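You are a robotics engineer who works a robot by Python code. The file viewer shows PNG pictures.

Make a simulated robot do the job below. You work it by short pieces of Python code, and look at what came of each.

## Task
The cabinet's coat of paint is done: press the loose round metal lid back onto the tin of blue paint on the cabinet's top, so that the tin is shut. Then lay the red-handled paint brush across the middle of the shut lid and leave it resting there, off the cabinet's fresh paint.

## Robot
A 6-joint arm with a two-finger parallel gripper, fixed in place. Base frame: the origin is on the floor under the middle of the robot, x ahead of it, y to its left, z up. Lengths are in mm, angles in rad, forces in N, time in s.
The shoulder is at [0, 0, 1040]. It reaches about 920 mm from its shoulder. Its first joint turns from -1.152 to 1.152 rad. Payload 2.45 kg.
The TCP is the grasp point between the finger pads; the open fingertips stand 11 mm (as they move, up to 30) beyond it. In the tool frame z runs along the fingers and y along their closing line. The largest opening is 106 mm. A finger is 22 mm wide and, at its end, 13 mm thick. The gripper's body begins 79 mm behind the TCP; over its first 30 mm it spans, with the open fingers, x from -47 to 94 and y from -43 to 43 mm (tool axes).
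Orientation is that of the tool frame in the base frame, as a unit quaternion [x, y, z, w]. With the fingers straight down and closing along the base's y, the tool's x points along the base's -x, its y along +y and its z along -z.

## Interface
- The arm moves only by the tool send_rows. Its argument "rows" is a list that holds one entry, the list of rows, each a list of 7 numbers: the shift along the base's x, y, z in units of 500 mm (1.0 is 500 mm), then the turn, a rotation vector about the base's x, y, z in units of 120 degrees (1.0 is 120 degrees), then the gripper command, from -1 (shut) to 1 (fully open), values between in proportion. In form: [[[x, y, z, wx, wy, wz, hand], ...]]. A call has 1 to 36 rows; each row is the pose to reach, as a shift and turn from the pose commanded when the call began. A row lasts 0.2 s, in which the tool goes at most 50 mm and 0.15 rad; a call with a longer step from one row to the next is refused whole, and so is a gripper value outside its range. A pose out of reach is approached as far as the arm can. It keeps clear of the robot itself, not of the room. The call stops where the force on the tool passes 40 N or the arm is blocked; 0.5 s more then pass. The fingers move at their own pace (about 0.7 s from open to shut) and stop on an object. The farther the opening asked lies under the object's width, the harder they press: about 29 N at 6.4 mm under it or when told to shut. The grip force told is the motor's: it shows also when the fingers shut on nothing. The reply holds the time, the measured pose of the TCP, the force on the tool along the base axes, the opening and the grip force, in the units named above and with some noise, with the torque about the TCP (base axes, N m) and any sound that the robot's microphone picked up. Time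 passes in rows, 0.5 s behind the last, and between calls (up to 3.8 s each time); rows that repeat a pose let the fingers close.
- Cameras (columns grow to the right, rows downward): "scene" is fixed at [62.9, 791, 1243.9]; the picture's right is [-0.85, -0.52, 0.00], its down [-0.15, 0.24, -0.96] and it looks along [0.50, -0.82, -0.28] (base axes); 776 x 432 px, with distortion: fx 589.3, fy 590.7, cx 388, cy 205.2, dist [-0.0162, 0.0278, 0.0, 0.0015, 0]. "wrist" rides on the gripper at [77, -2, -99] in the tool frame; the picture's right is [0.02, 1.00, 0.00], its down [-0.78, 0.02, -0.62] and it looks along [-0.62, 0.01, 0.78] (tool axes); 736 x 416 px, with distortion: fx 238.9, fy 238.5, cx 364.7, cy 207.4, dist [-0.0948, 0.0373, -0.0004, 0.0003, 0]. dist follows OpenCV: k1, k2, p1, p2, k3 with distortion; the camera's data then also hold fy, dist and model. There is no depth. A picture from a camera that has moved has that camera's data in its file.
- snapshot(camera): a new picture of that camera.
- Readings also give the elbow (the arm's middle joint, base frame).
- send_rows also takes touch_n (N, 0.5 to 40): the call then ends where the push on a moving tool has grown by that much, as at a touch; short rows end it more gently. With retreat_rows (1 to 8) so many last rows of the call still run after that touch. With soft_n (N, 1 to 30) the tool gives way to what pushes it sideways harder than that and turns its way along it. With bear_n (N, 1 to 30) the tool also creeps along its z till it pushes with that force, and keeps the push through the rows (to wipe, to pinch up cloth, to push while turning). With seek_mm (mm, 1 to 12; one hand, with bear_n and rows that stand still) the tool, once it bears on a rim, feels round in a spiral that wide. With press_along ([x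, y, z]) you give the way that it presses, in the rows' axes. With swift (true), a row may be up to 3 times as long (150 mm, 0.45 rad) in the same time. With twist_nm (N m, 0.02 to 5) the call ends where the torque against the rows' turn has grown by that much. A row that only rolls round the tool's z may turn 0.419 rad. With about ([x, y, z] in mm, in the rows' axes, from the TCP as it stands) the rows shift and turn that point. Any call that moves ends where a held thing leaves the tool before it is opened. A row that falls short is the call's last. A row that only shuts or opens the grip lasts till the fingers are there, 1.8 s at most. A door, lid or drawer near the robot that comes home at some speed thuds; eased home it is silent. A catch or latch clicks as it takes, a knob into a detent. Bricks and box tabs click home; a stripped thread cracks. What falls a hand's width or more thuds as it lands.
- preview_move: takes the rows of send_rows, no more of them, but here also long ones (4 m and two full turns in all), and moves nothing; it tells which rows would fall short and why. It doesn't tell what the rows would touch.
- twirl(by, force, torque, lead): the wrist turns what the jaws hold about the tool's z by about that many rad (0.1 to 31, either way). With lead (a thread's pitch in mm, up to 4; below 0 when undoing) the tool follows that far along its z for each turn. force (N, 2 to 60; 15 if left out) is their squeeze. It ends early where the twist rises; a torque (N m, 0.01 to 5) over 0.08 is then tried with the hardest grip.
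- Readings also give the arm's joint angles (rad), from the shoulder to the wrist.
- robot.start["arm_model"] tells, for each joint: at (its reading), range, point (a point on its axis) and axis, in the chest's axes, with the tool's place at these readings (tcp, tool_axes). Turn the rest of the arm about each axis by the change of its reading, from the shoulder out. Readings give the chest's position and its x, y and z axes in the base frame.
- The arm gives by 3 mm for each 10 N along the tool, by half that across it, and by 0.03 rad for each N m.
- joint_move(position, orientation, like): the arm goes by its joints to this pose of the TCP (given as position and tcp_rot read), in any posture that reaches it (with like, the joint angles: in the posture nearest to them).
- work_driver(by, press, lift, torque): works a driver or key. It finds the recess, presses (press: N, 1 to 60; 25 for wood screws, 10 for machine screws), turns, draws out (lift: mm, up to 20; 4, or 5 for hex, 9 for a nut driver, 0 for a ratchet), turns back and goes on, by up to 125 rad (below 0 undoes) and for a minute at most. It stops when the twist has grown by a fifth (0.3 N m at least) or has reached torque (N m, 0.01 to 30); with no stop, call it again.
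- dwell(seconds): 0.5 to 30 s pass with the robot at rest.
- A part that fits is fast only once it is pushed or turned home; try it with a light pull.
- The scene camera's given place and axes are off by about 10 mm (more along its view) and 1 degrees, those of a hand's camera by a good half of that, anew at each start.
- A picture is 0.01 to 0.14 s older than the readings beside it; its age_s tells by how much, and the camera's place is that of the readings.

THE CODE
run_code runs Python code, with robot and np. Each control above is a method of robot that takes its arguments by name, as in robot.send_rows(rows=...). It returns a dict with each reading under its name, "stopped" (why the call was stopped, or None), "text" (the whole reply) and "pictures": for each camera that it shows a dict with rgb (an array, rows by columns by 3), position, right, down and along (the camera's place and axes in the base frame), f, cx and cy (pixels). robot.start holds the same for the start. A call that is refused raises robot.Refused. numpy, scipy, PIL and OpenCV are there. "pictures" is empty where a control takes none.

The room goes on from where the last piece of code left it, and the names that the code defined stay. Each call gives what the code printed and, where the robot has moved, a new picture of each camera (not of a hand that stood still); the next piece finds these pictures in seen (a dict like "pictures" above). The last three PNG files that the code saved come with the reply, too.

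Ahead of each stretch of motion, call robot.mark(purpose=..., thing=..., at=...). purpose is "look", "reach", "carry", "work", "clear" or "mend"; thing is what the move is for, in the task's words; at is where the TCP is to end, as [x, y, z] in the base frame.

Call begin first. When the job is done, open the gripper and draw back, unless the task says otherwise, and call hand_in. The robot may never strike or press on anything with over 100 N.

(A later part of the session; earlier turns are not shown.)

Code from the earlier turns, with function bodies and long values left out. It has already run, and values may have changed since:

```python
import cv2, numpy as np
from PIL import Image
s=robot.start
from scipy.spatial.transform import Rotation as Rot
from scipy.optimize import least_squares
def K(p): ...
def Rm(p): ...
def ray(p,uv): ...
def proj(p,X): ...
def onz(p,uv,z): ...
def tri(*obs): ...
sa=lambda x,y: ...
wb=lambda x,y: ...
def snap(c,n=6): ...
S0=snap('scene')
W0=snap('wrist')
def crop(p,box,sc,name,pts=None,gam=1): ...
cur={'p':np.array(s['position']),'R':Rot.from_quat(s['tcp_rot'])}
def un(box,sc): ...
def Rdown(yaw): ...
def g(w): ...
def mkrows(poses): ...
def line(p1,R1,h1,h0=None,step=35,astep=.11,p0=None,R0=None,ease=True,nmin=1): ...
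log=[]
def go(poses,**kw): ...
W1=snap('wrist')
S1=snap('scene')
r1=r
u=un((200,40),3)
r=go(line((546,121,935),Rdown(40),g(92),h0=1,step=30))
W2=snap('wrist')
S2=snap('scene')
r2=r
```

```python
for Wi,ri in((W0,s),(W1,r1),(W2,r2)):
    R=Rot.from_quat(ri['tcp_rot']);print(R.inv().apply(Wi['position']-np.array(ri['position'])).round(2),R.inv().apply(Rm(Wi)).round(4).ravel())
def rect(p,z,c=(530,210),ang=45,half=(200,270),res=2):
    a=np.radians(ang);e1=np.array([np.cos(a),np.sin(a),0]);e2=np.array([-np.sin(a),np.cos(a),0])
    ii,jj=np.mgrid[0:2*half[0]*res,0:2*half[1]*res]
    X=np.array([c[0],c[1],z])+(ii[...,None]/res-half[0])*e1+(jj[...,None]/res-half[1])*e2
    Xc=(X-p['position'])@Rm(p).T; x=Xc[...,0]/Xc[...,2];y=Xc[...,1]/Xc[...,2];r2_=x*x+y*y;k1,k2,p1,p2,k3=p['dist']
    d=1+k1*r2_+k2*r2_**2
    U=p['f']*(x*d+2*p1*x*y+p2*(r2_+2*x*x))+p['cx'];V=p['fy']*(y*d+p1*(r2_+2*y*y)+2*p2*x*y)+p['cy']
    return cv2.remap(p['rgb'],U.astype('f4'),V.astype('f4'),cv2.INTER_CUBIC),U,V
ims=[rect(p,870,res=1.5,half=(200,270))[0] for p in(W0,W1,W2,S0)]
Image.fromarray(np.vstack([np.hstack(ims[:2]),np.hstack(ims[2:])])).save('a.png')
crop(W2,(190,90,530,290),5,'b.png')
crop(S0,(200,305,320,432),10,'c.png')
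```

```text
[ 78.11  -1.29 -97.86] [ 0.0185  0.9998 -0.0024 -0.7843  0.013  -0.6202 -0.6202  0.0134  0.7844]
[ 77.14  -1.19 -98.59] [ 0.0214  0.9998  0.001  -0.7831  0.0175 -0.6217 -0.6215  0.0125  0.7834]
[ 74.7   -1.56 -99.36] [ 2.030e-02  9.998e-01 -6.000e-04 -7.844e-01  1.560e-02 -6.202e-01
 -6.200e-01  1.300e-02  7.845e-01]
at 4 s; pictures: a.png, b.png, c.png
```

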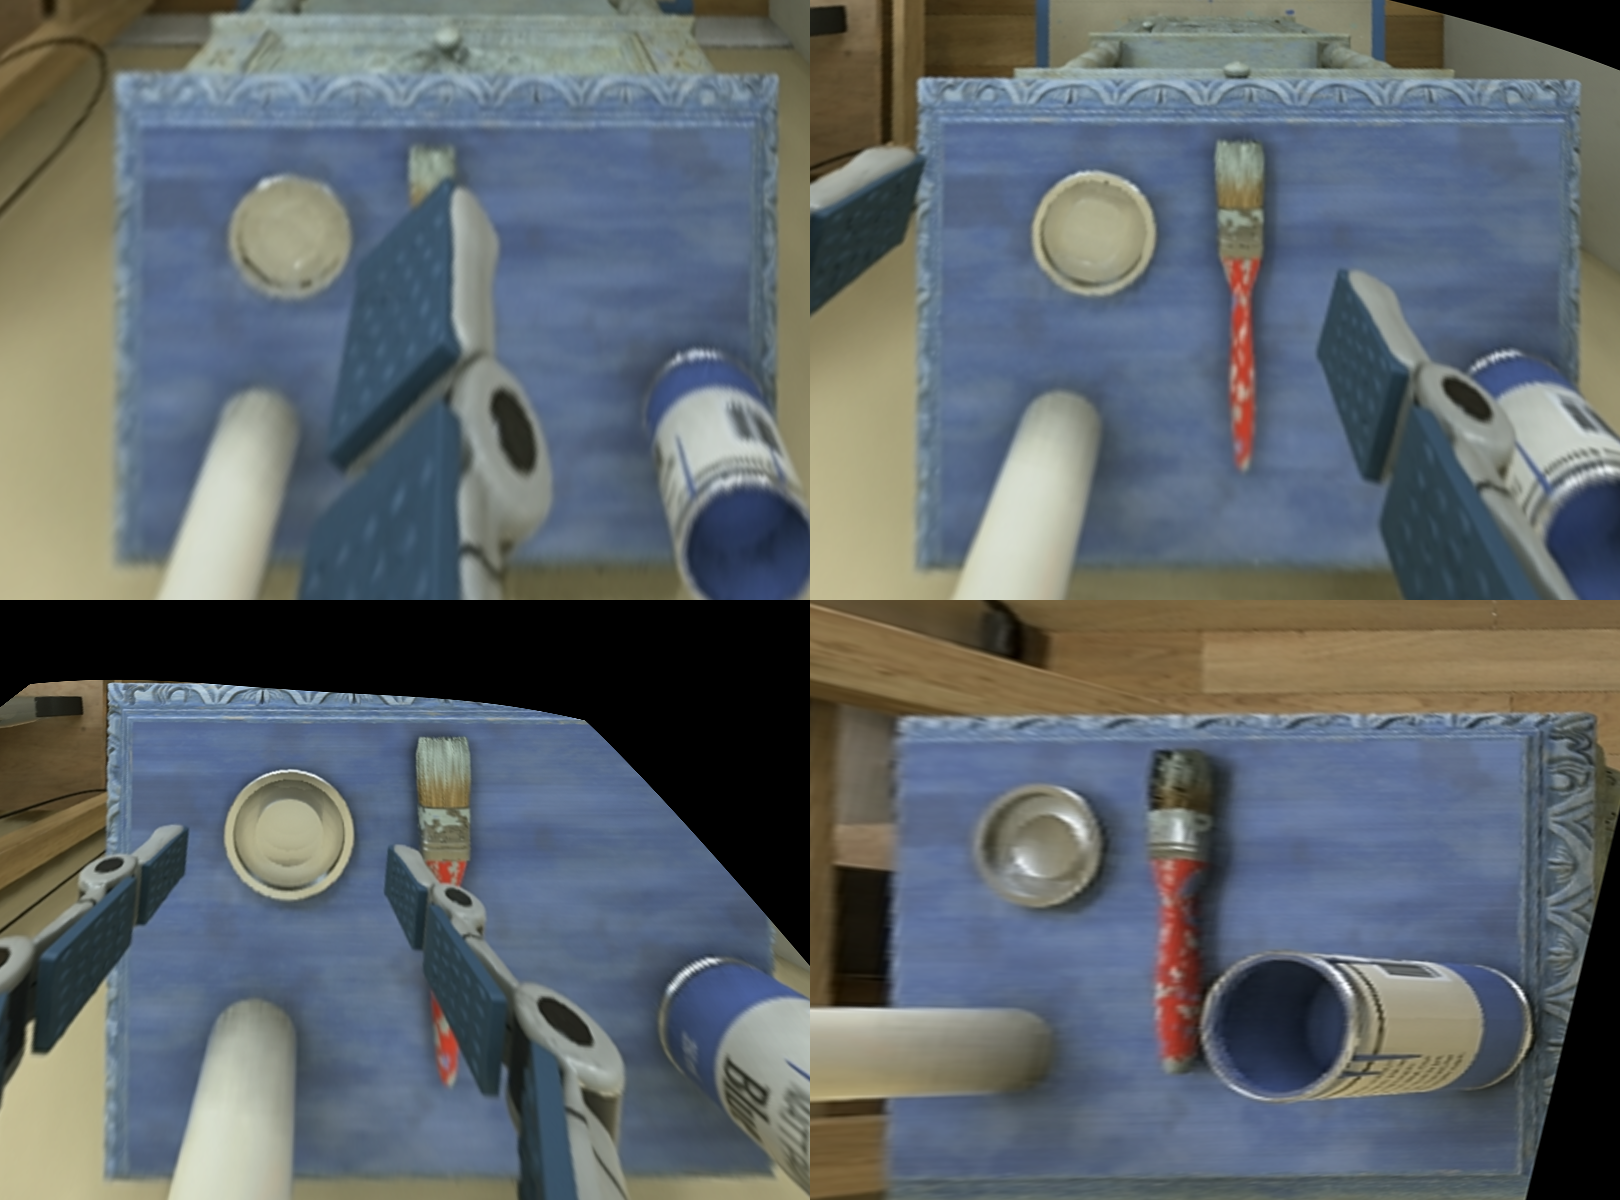

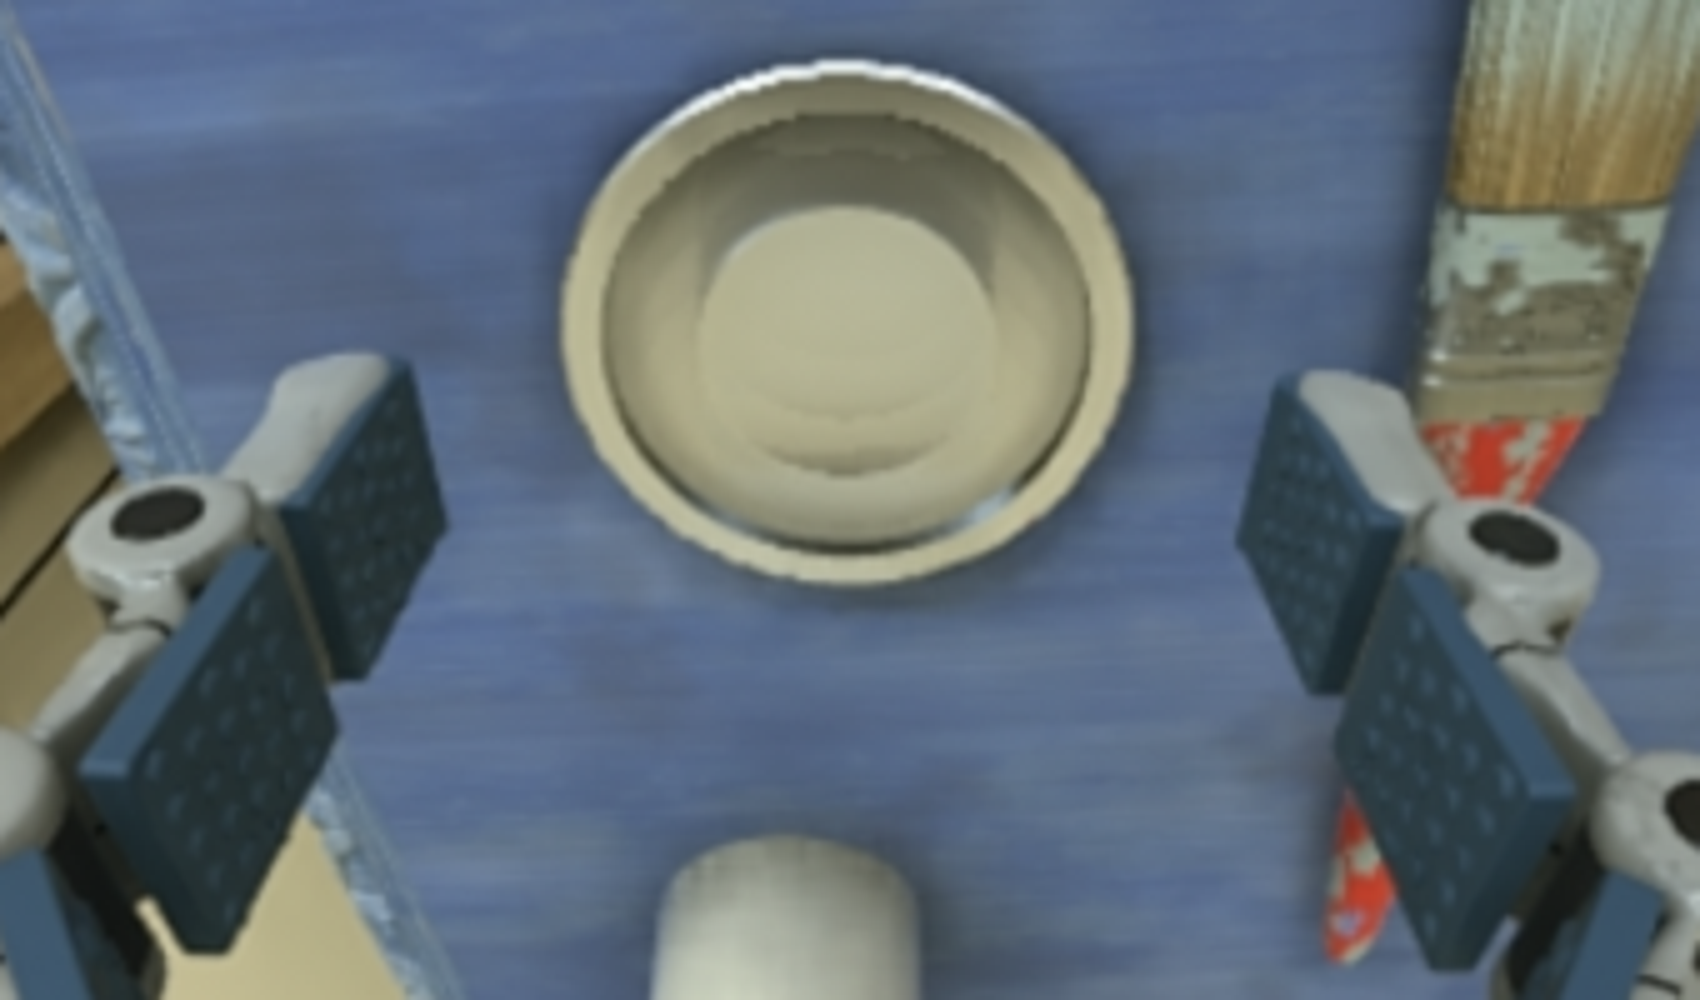

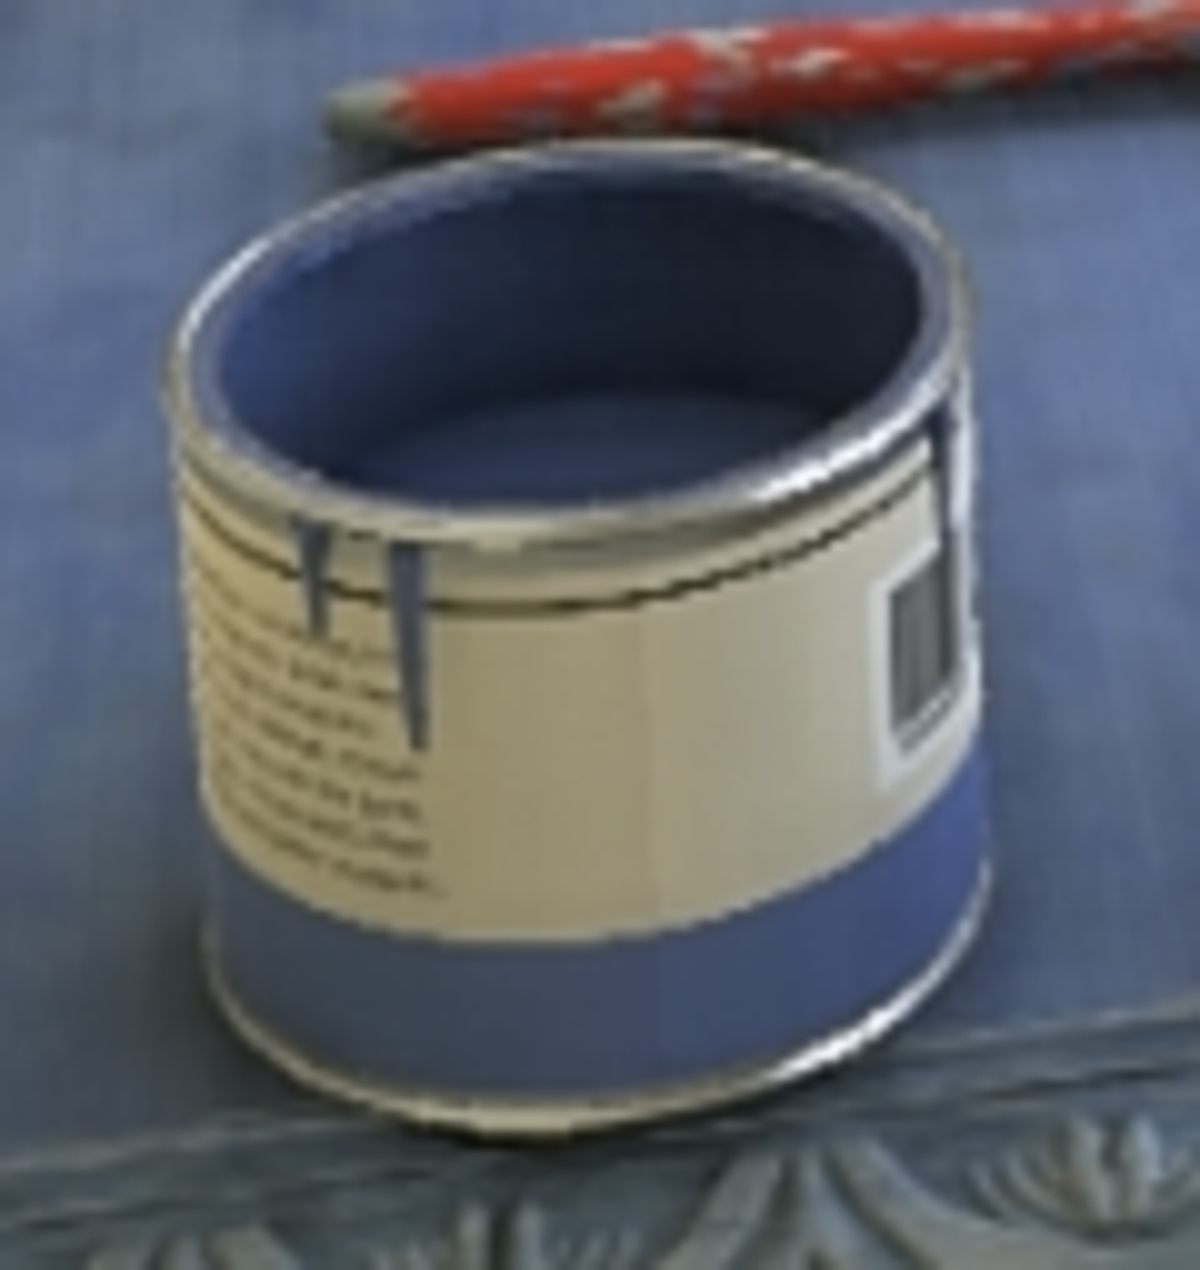

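```python
from scipy.ndimage import map_coordinates, gaussian_filter, gaussian_filter1d
def orth(M): U_,_,V_=np.linalg.svd(M);return U_@V_
reads=[(W0,s),(W1,r1),(W2,r2)]
def nominal():
    global m0,A0
    m0=np.mean([Rot.from_quat(ri['tcp_rot']).inv().apply(Wi['position']-np.array(ri['position'])) for Wi,ri in reads],0)
    m0=np.clip(m0,[76.6,-2.3,-99.4],[77.4,-1.6,-98.6])
    A0=orth(np.mean([Rot.from_quat(ri['tcp_rot']).inv().apply(Rm(Wi)) for Wi,ri in reads],0))
nominal()
def tool(Wi):
    R=orth(Rm(Wi)).T@A0; return Wi['position']-R@m0,R
for Wi,_ in reads: print(tool(Wi)[0].round(2),Rot.from_matrix(tool(Wi)[1]).as_quat().round(4))
def corW(Wi,x):
    t,R=tool(Wi);q=dict(Wi);A=A0@Rot.from_rotvec(x[3:6]*1e-3).as_matrix().T@R.T
    q['position']=t+R@(m0+x[:3]);q['right'],q['down'],q['along']=A;return q
def corS(Si,x):
    q=dict(Si);A=orth(Rm(Si))@Rot.from_rotvec(x[3:6]*1e-3).as_matrix().T
    q['position']=Si['position']+x[:3];q['right'],q['down'],q['along']=A;return q
def rays(p,uv):
    n=cv2.undistortPointsIter(np.array(uv,float).reshape(-1,1,2),K(p),np.array(p['dist'],float),None,None,(3,30,1e-9))[:,0]
    d=np.c_[n,np.ones(len(n))]@Rm(p);return d/np.linalg.norm(d,axis=1)[:,None]
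def onzs(p,uv,z):
    d=rays(p,uv);return p['position']+d*((z-p['position'][2])/d[:,2])[:,None]
def circ(c,r,a=None):
    a=np.linspace(0,2*np.pi,72,endpoint=False) if a is None else np.radians(a)
    return np.c_[c[0]+r*np.cos(a),c[1]+r*np.sin(a),np.full(len(a),c[2])]
def edges(p,c,r,f,a=None,w=3,sign=-1,vert=False):
    A=proj(p,circ(c,r,a));a_=np.arange(0,360,5.) if a is None else np.array(a,float)
    T=proj(p,circ(c,r,a_+.5))-A;T/=np.linalg.norm(T,axis=1)[:,None];N=np.c_[T[:,1],-T[:,0]]
    B=proj(p,circ(np.array(c)+[0,0,1],r,a) if vert else circ(c,r+1,a))-A;N*=np.sign((N*B).sum(1))[:,None]
    im=f(p['rgb'].astype(float));ts=np.arange(-w,w+.01,.1);out=[]
    for q,n in zip(A,N):
        pts=q+ts[:,None]*n;v=map_coordinates(im,[pts[:,1],pts[:,0]],order=3,mode='nearest')
        gr=sign*gaussian_filter1d(v,4,order=1);k=np.argmax(gr)
        if 2<k<len(ts)-3: out.append(pts[k])
    return np.array(out)
fRG=lambda a:(a[...,0]+a[...,1])/2-.6*a[...,2]
def fitc(p,uv,z):
    X=onzs(p,uv,z)[:,:2];o=least_squares(lambda x:np.linalg.norm(X-x[:2],axis=1)-x[2],np.r_[X.mean(0),40],loss='soft_l1',f_scale=.3);return o.x
u2=un((190,90),5);u1=un((290,105),7);us=un((290,255),12)
init={'W2':(W2,[u2(562,320),u2(1134,320),u2(845,60),u2(845,585)]),'W1':(W1,[u1(162,520),u1(582,535),u1(365,349),u1(375,711)]),
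'W0':(W0,[wb(251,695),wb(399,680),wb(335,631),wb(315,745)]),'S0':(S0,[us(190,318),us(819,298),us(520,174),us(490,437)])}
lidE={}
for k,(p,uv) in init.items():
    c=fitc(p,uv,880)
    for it in range(2):
        e=edges(p,[c[0],c[1],880],c[2],fRG,w=2);c=fitc(p,e,880)
    lidE[k]=e;print(k,c,len(e))
def hp(im):
    gq=im.astype('f4').mean(2);gq=np.log(gq+5);return gaussian_filter(gq,2.5)-gaussian_filter(gq,14)
RR={k:rect(init[k][0],875,res=1.5) for k in init}
ims=[np.clip(128+hp(RR[k][0])*1800,0,255).astype('u1') for k in('W0','W1','W2','S0')]
Image.fromarray(np.vstack([np.hstack(ims[:2]),np.hstack(ims[2:])])).save('a.png')
crop(W2,(290,90,430,220),7,'b.png',[lidE['W2']])
crop(S0,(290,255,400,325),12,'c.png',[lidE['S0']])
```

```text
[ 300.99  -26.24 1173.61] [-1.2e-03  1.0e+00  9.0e-04  7.0e-04]
[ 454.6    94.82 1050.18] [-2.596e-01  9.657e-01  1.300e-03  8.000e-04]
[545.31 121.95 934.61] [-3.432e-01  9.393e-01  2.800e-03 -3.000e-04]
W2 [549.80584443 120.86761011  40.56812847] 72
W1 [549.67856803 118.68857713  39.80871511] 72
W0 [546.43581266 121.94893176  39.74810226] 72
S0 [573.86587619 118.60963377  40.74611834] 72
at 4 s; pictures: a.png, b.png, c.png
```

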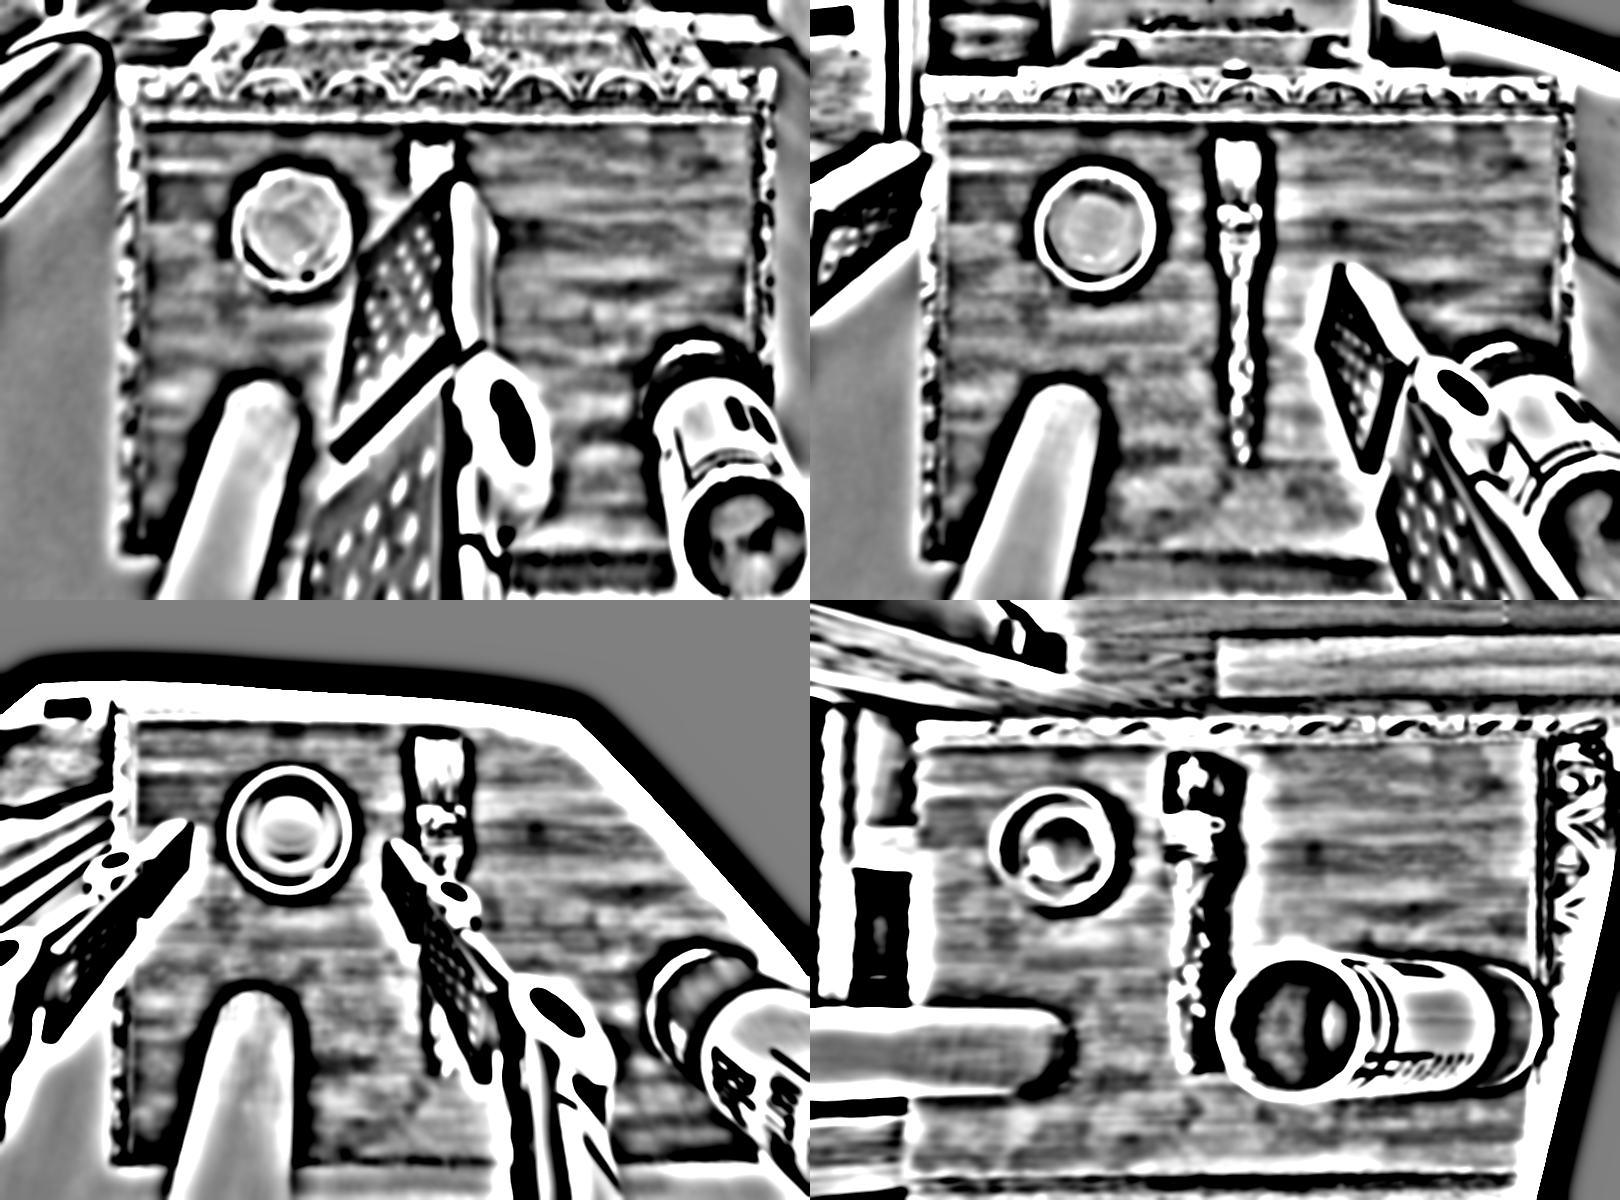

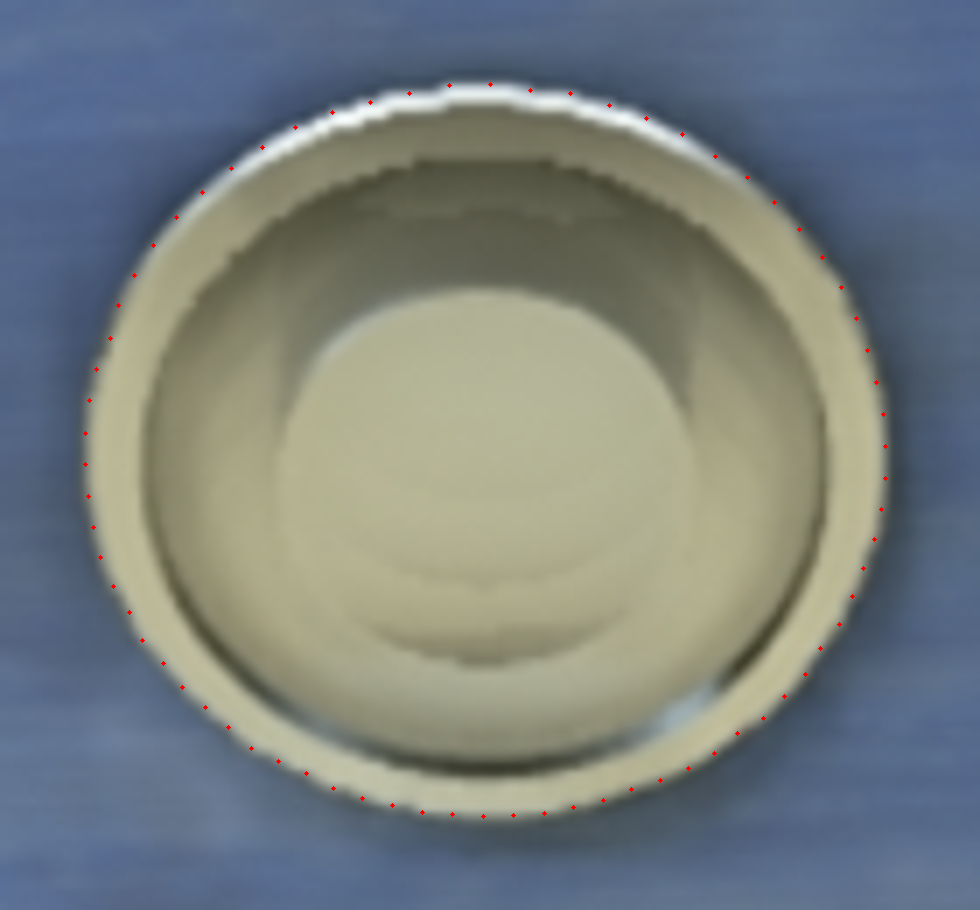

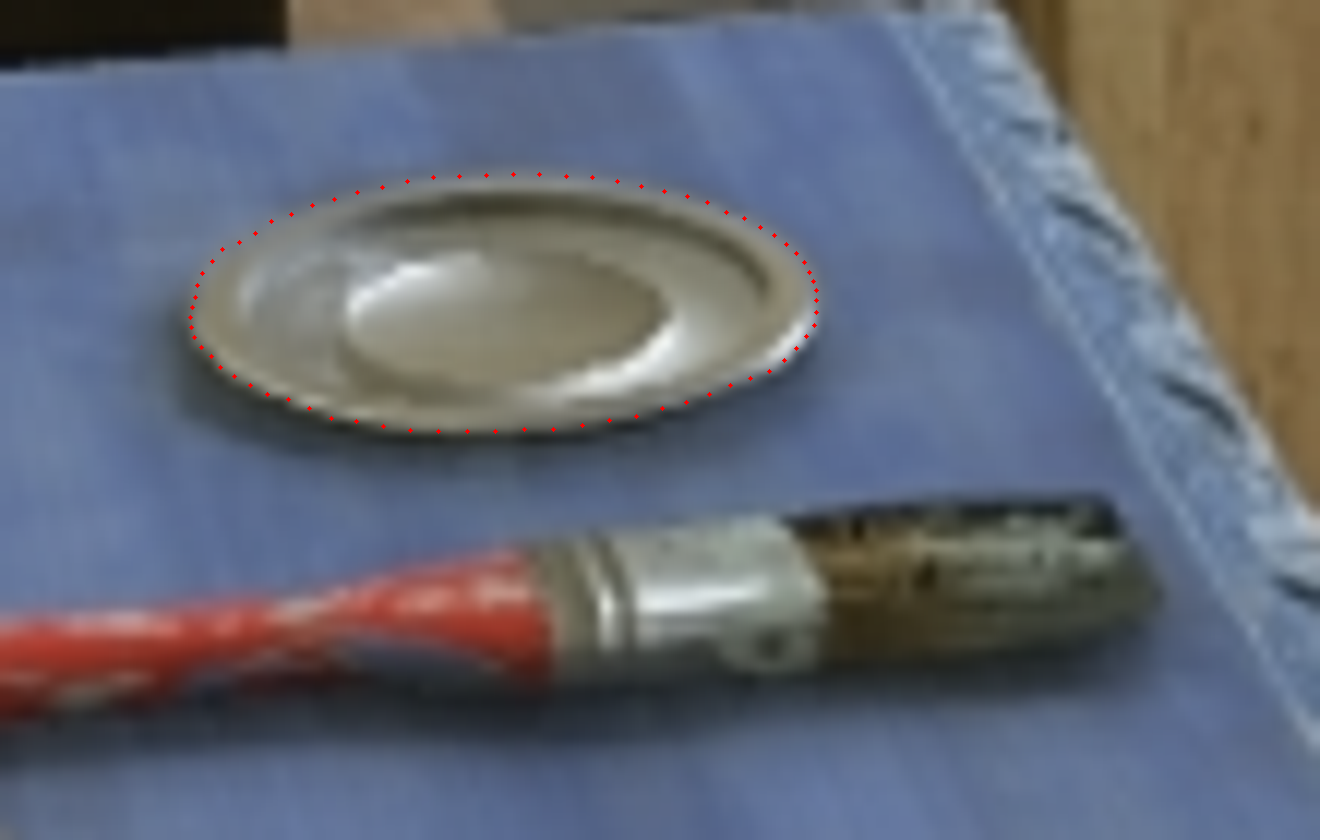

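```python
V={'W0':W0,'W1':W1,'W2':W2,'S0':S0}
def darkc(p,uv,r=2):
    gq=gaussian_filter(p['rgb'].astype(float).mean(2),.8)
    xs=np.arange(-1.5,1.51,.05);X,Y=np.meshgrid(uv[0]+xs,uv[1]+xs);v=map_coordinates(gq,[Y,X],order=3);k=np.argmin(v);return X.ravel()[k],Y.ravel()[k]
a=un((490,0),9);b=un((340,40),6);c=un((260,100),5)
screws=[(W0,(-1,1),darkc(S0,a(327,112))),(W0,(1,1),darkc(S0,a(565,108)))]
for Wi,Si,f,pp in((W1,S1,b,[(289,271),(450,273),(287,424),(446,427)]),(W2,S2,c,[(323,351),(448,347),(324,466),(448,461)])):
    for idn,q in zip([(-1,0),(1,0),(-1,1),(1,1)],pp): screws.append((Wi,idn,darkc(Si,f(*q))))
uc=un((160,150),4);ua=un((200,40),3);ud=un((100,0),2);ue=un((470,10),5)
pads={'W0':(105.9,[uc(*q) for q in[(367,76),(409,212),(1219,94),(1173,222),(268,212),(327,343),(1312,229),(1255,359)]]),
'W2':(90.8,[u2(*q) for q in[(408,362),(447,522),(1280,381),(1237,540),(303,512),(364,678),(1377,531),(1312,692)]])}
pts3=[{'W0':wb(38,692),'W1':ua(86,279),'W2':ud(42,14)},{'W0':wb(360,945),'W1':ua(361,734),'W2':ud(371,628),'S0':sa(192,201)},{'W0':wb(884,66),'W1':ue(836,88),'S0':sa(1355,768)}]
matches=[];tinE=[]
par={'w':np.zeros(6),'s':np.zeros(6),'lid':np.array([550,121,880,40.]),'scr':np.array([17,35,-120,-88.]),'top':np.array([875.]),'pad':np.array([11,28.]),
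 'fW0':np.array([53,11,53.]),'fW2':np.array([45,18,45.]),'tin':np.array([445,405,40,895,945,41.,877])}
def unpack(x):
    o={};i=0
    for k,v in par.items(): o[k]=x[i:i+len(v)];i+=len(v)
    return o
def cams(o): return {k:(corW(v,o['w']) if k[0]=='W' else corS(v,o['s'])) for k,v in V.items()}
def padpts(o,k):
    y,z,yb=o['f'+k];hw,L=o['pad']
    return np.array([[hw,-y,z],[-hw,-y,z],[hw,y,z],[-hw,y,z],[hw,-yb,z-L],[-hw,-yb,z-L],[hw,yb,z-L],[-hw,yb,z-L]])
def cdist(p,uv,c,r,tube=0):
    X=onzs(p,uv,c[2]);a=np.degrees(np.arctan2(X[:,1]-c[1],X[:,0]-c[0]))
    C=circ(c,r,a);A=proj(p,C);T=proj(p,circ(c,r,a+.2))-A;T/=np.linalg.norm(T,axis=1)[:,None];N=np.c_[T[:,1],-T[:,0]]
    N*=np.sign((N*(proj(p,circ(c,r+.5,a))-A)).sum(1))[:,None]
    if tube:
        t3=np.c_[-np.sin(np.radians(a)),np.cos(np.radians(a)),0*a];n3=np.cross(t3,C-p['position']);n3/=np.linalg.norm(n3,axis=1)[:,None]
        n3*=np.sign((n3*(C-np.array(c))).sum(1))[:,None];A=proj(p,C+tube*n3)
    return ((uv-A)*N).sum(1)
def tri2(obs):
    A=np.zeros((3,3));b=np.zeros(3)
    for p,uv in obs:
        d=rays(p,[uv])[0];M=np.eye(3)-np.outer(d,d);A+=M;b+=M@p['position']
    return np.linalg.solve(A,b)
def res(x,det=False):
    o=unpack(x);C=cams(o);R={}
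    R['prior']=np.r_[o['w'][:3]/6,o['w'][3:]/10,o['s'][:3]/12,o['s'][3:]/17,(o['pad'][0]-11)/.3,(o['fW0'][1]-11)/.5,(o['top']-875)/30,(o['tin']-par['tin'])/50]
    R['lid']=np.concatenate([cdist(C[k],e,o['lid'][:3],o['lid'][3]-.7,.7) for k,e in lidE.items()])/.6
    l=[]
    for Wi,(sx,i),uv in screws:
        t,Rr=tool(Wi);l+=list(proj(C['S0'],t+Rr@[sx*o['scr'][0],o['scr'][1],o['scr'][2+i]])[0]-uv)
    R['scr']=np.array(l)/.3
    l=[];l2=[]
    for k,(w,uv) in pads.items():
        t,Rr=tool(V[k]);l+=list((proj(C[k],t+padpts(o,k)@Rr.T)-uv).ravel());l2.append((o['f'+k][0]+o['f'+k][2]-w)/1.)
    t,Rr=tool(W0);l+=list((proj(C['S0'],t+padpts(o,'W0')[:2]@Rr.T)-[un((490,0),9)(634,808),un((490,0),9)(497,800)]).ravel())
    R['pads']=np.array(l)/.6;R['w']=np.array(l2)
    l=[]
    for d in pts3:
        X=tri2([(C[k],uv) for k,uv in d.items()])
        for k,uv in d.items(): l+=list(proj(C[k],X)[0]-uv)
    R['pts']=np.array(l)/.8
    if matches: R['m']=np.concatenate([(onzs(C[k1],A,o['top'][0])-onzs(C[k2],B,o['top'][0]))[:,:2].ravel()/sg for k1,k2,A,B,sg in matches])
    if tinE:
        tx,ty,rb,zb,zr,rr,z0=o['tin'];l=[]
        for k,kind,e in tinE:
            l.append(cdist(C[k],e,[tx,ty,zb],rb) if kind=='band' else cdist(C[k],e,[tx,ty,zr if kind=='rim' else z0],rr-1.3,1.3))
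        R['tin']=np.concatenate(l)/.6
    return R if det else np.concatenate(list(R.values()))
def solve():
    global par,C
    f=least_squares(res,np.concatenate(list(par.values())),loss='soft_l1',diff_step=None,x_scale='jac')
    sd=unpack(np.sqrt(np.diag(np.linalg.pinv(f.jac.T@f.jac))));d=res(f.x,True);par=unpack(f.x);C=cams(par)
    for k in par: print(k,par[k].round(1),'+-',sd[k].round(1))
    print({k:round(float(np.sqrt(np.mean(v**2))),2) for k,v in d.items()})
np.set_printoptions(suppress=True)
solve()
RR={k:rect(C[k],875,res=1.5) for k in C}
ims=[RR[k][0] for k in('W0','W1','W2','S0')]
Image.fromarray(np.vstack([np.hstack(ims[:2]),np.hstack(ims[2:])])).save('a.png')
```

```text
w [-6.7  2.3  6.1 -5.5 -6.3 -7. ] +- [0.4 0.2 0.8 1.1 0.9 1.3]
s [-1.9 -3.1 -7.9 -7.1  9.4 -8. ] +- [2.2 1.2 3.6 3.6 2.2 2.9]
lid [550.5 126.2 881.4  38.8] +- [0.3 0.2 0.7 0.1]
scr [  16.9   38.7 -123.7  -91.5] +- [0.1 1.1 0.9 0.9]
top [875.] +- [30.]
pad [10.3 26.7] +- [0.1 0.4]
fW0 [53.4 10.9 54.5] +- [0.4 0.5 0.4]
fW2 [45.7 18.3 46.9] +- [0.3 0.6 0.4]
tin [445. 405.  40. 895. 945.  41. 877.] +- [50. 50. 50. 50. 50. 50. 50.]
{'prior': 0.71, 'lid': 0.52, 'scr': 0.37, 'pads': 0.95, 'w': 1.9, 'pts': 0.42}
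at 4 s; pictures: a.png
```

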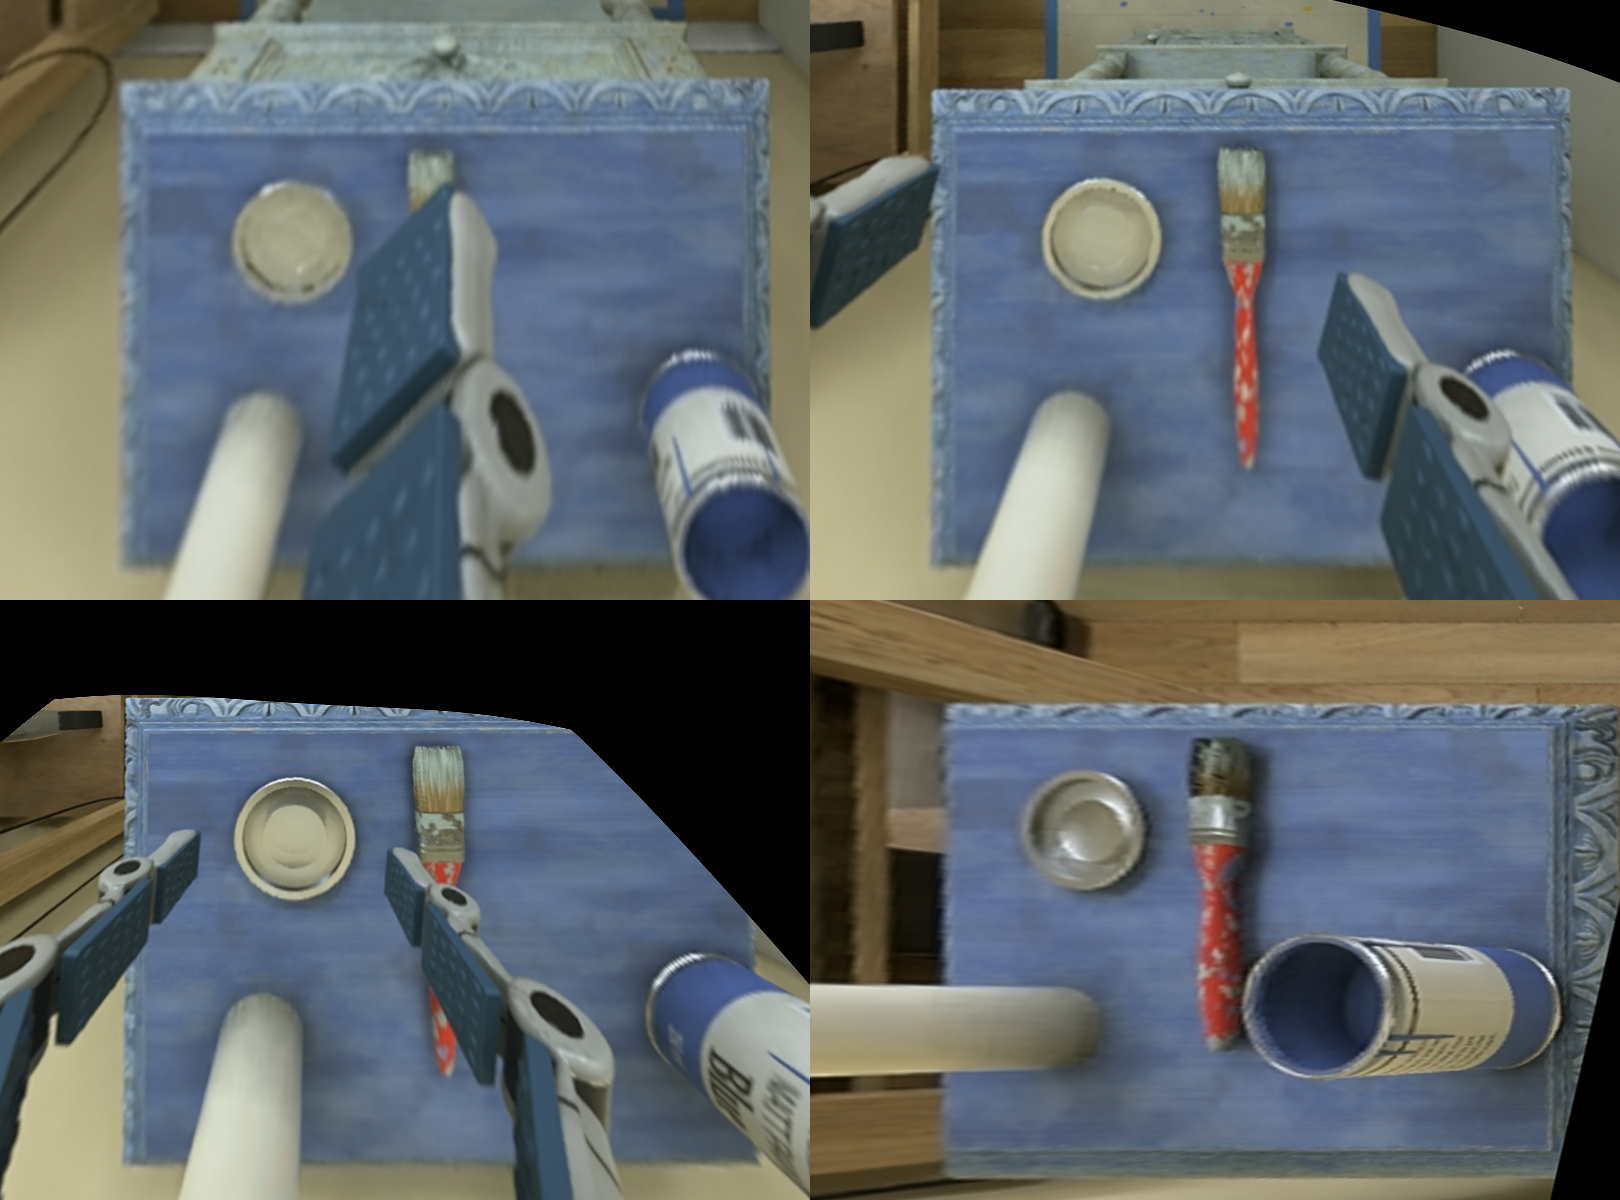

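```python
from scipy.ndimage import binary_erosion,binary_opening
def maskof(im,k):
    a=gaussian_filter(im.astype(float),(1,1,0));R_,G_,B_=a[...,0],a[...,1],a[...,2]
    m=(B_-R_>30)&(B_-G_>18)&(R_>66)&(R_<135)&(B_>112)
    mm=np.zeros_like(m);mm[138:545,152:738]=1;m&=mm
    ii,jj=np.mgrid[:m.shape[0],:m.shape[1]]
    if k=='S0': m&=~((ii>325)&(ii<490)&(jj>425))
    else: m&=~((ii>340)&(jj>635))
    return binary_erosion(binary_opening(m,iterations=3),iterations=5)
def hpm(im,m):
    o=[]
    for ch in range(3):
        gq=np.log(im[...,ch].astype('f4')+5)*m;f=lambda s_:gaussian_filter(gq,s_)/(gaussian_filter(m.astype('f4'),s_)+1e-6)
        o.append((f(2)-f(10))*m)
    return np.dstack(o).astype('f4')
def domatch(z):
    RR={k:rect(C[k],z,res=1.5) for k in ('W0','W1','W2','S0')};M={k:maskof(RR[k][0],k) for k in RR};H={k:hpm(RR[k][0],M[k]) for k in RR};out=[]
    h=22;sr=7
    for k1,k2,sg in(('W1','W2',.5),('W1','W0',1.),('W1','S0',1.),('W2','S0',1.)):
        A=[];B=[];D=[]
        for i in range(165,530,22):
            for j in range(178,720,22):
                if M[k1][i-h:i+h+1,j-h:j+h+1].mean()<.99 or M[k2][i-h:i+h+1,j-h:j+h+1].mean()<.99: continue
                cc=cv2.matchTemplate(H[k2][i-h-sr:i+h+sr+1,j-h-sr:j+h+sr+1],H[k1][i-h:i+h+1,j-h:j+h+1],cv2.TM_CCOEFF_NORMED)
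                y,x=np.unravel_index(cc.argmax(),cc.shape)
                if cc.max()<.7 or min(x,y)==0 or max(x,y)==2*sr: continue
                pk=lambda a,b,c:.5*(a-c)/(a-2*b+c)
                dy=y-sr+pk(*cc[y-1:y+2,x]);dx=x-sr+pk(*cc[y,x-1:x+2])
                A.append([RR[k1][1][i,j],RR[k1][2][i,j]]);B.append([map_coordinates(RR[k2][q],[[i+dy],[j+dx]],order=1)[0] for q in(1,2)]);D.append((dy,dx))
        print(k1,k2,len(A),np.mean(D,0).round(2),np.std(D,0).round(2))
        if A: out.append((k1,k2,np.array(A),np.array(B),sg))
    return out
matches=domatch(875)
ut=un((200,305),10)
tinE=[('S0','rim',np.array([ut(*q) for q in[(166,375),(185,310),(260,240),(400,175),(540,143),(660,138),(790,155),(900,200),(955,255),(970,305)]])),
('S0','band',np.array([ut(*q) for q in[(230,845),(300,895),(400,930),(520,942),(650,932),(780,896),(880,846),(950,785)]])),
('S0','base',np.array([ut(*q) for q in[(205,975),(260,1055),(380,1118),(520,1136),(680,1120),(830,1068),(930,995),(985,905)]])),
('W0','rim',np.array([wb(*q) for q in[(1117,560),(1105,598),(1070,635),(1020,660),(960,671),(922,660),(909,632)]]))]
solve()
tx,ty,rb,zb,zr,rr,z0=par['tin']
def tinpts(p):
    tx,ty,rb,zb,zr,rr,z0=par['tin']
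    return [proj(p,circ([tx,ty,zr],rr)),proj(p,circ([tx,ty,zb],rb)),proj(p,circ([tx,ty,z0],rr))]
crop(W0,(540,140,640,220),10,'a.png',tinpts(C['W0']))
crop(W1,(500,175,610,270),10,'b.png',tinpts(C['W1']))
crop(W2,(570,205,736,350),7,'c.png',tinpts(C['W2']))
```

```text
W1 W2 51 [0.73 2.55] [0.68 0.94]
W1 W0 71 [1.01 1.3 ] [0.44 0.56]
W1 S0 57 [-2.2  -4.58] [0.76 0.85]
W2 S0 1 [-2.24 -6.43] [0. 0.]
w [-7.2  2.3  7.1 -7.  -7.3 -5.4] +- [0.3 0.1 0.7 0.6 0.4 0.8]
s [  0.4  -3.5  -2.2  -1.5  12.7 -10.1] +- [1.  0.9 1.6 1.6 1.  1.4]
lid [550.5 126.4 881.5  38.6] +- [0.2 0.2 0.7 0.1]
scr [  16.9   39.3 -124.5  -92.2] +- [0.2 1.1 0.7 0.7]
top [877.1] +- [0.7]
pad [10.2 26.4] +- [0.1 0.4]
fW0 [52.9 10.9 54. ] +- [0.3 0.5 0.3]
fW2 [45.3 18.4 46.5] +- [0.3 0.6 0.3]
tin [444.2 398.4  39.6 900.4 944.2  39.5 879.1] +- [0.7 0.5 1.  1.2 0.8 0.3 1. ]
{'prior': 0.77, 'lid': 0.57, 'scr': 0.68, 'pads': 0.97, 'w': 1.04, 'pts': 0.47, 'm': 0.84, 'tin': 0.76}
at 4 s; pictures: a.png, b.png, c.png
```

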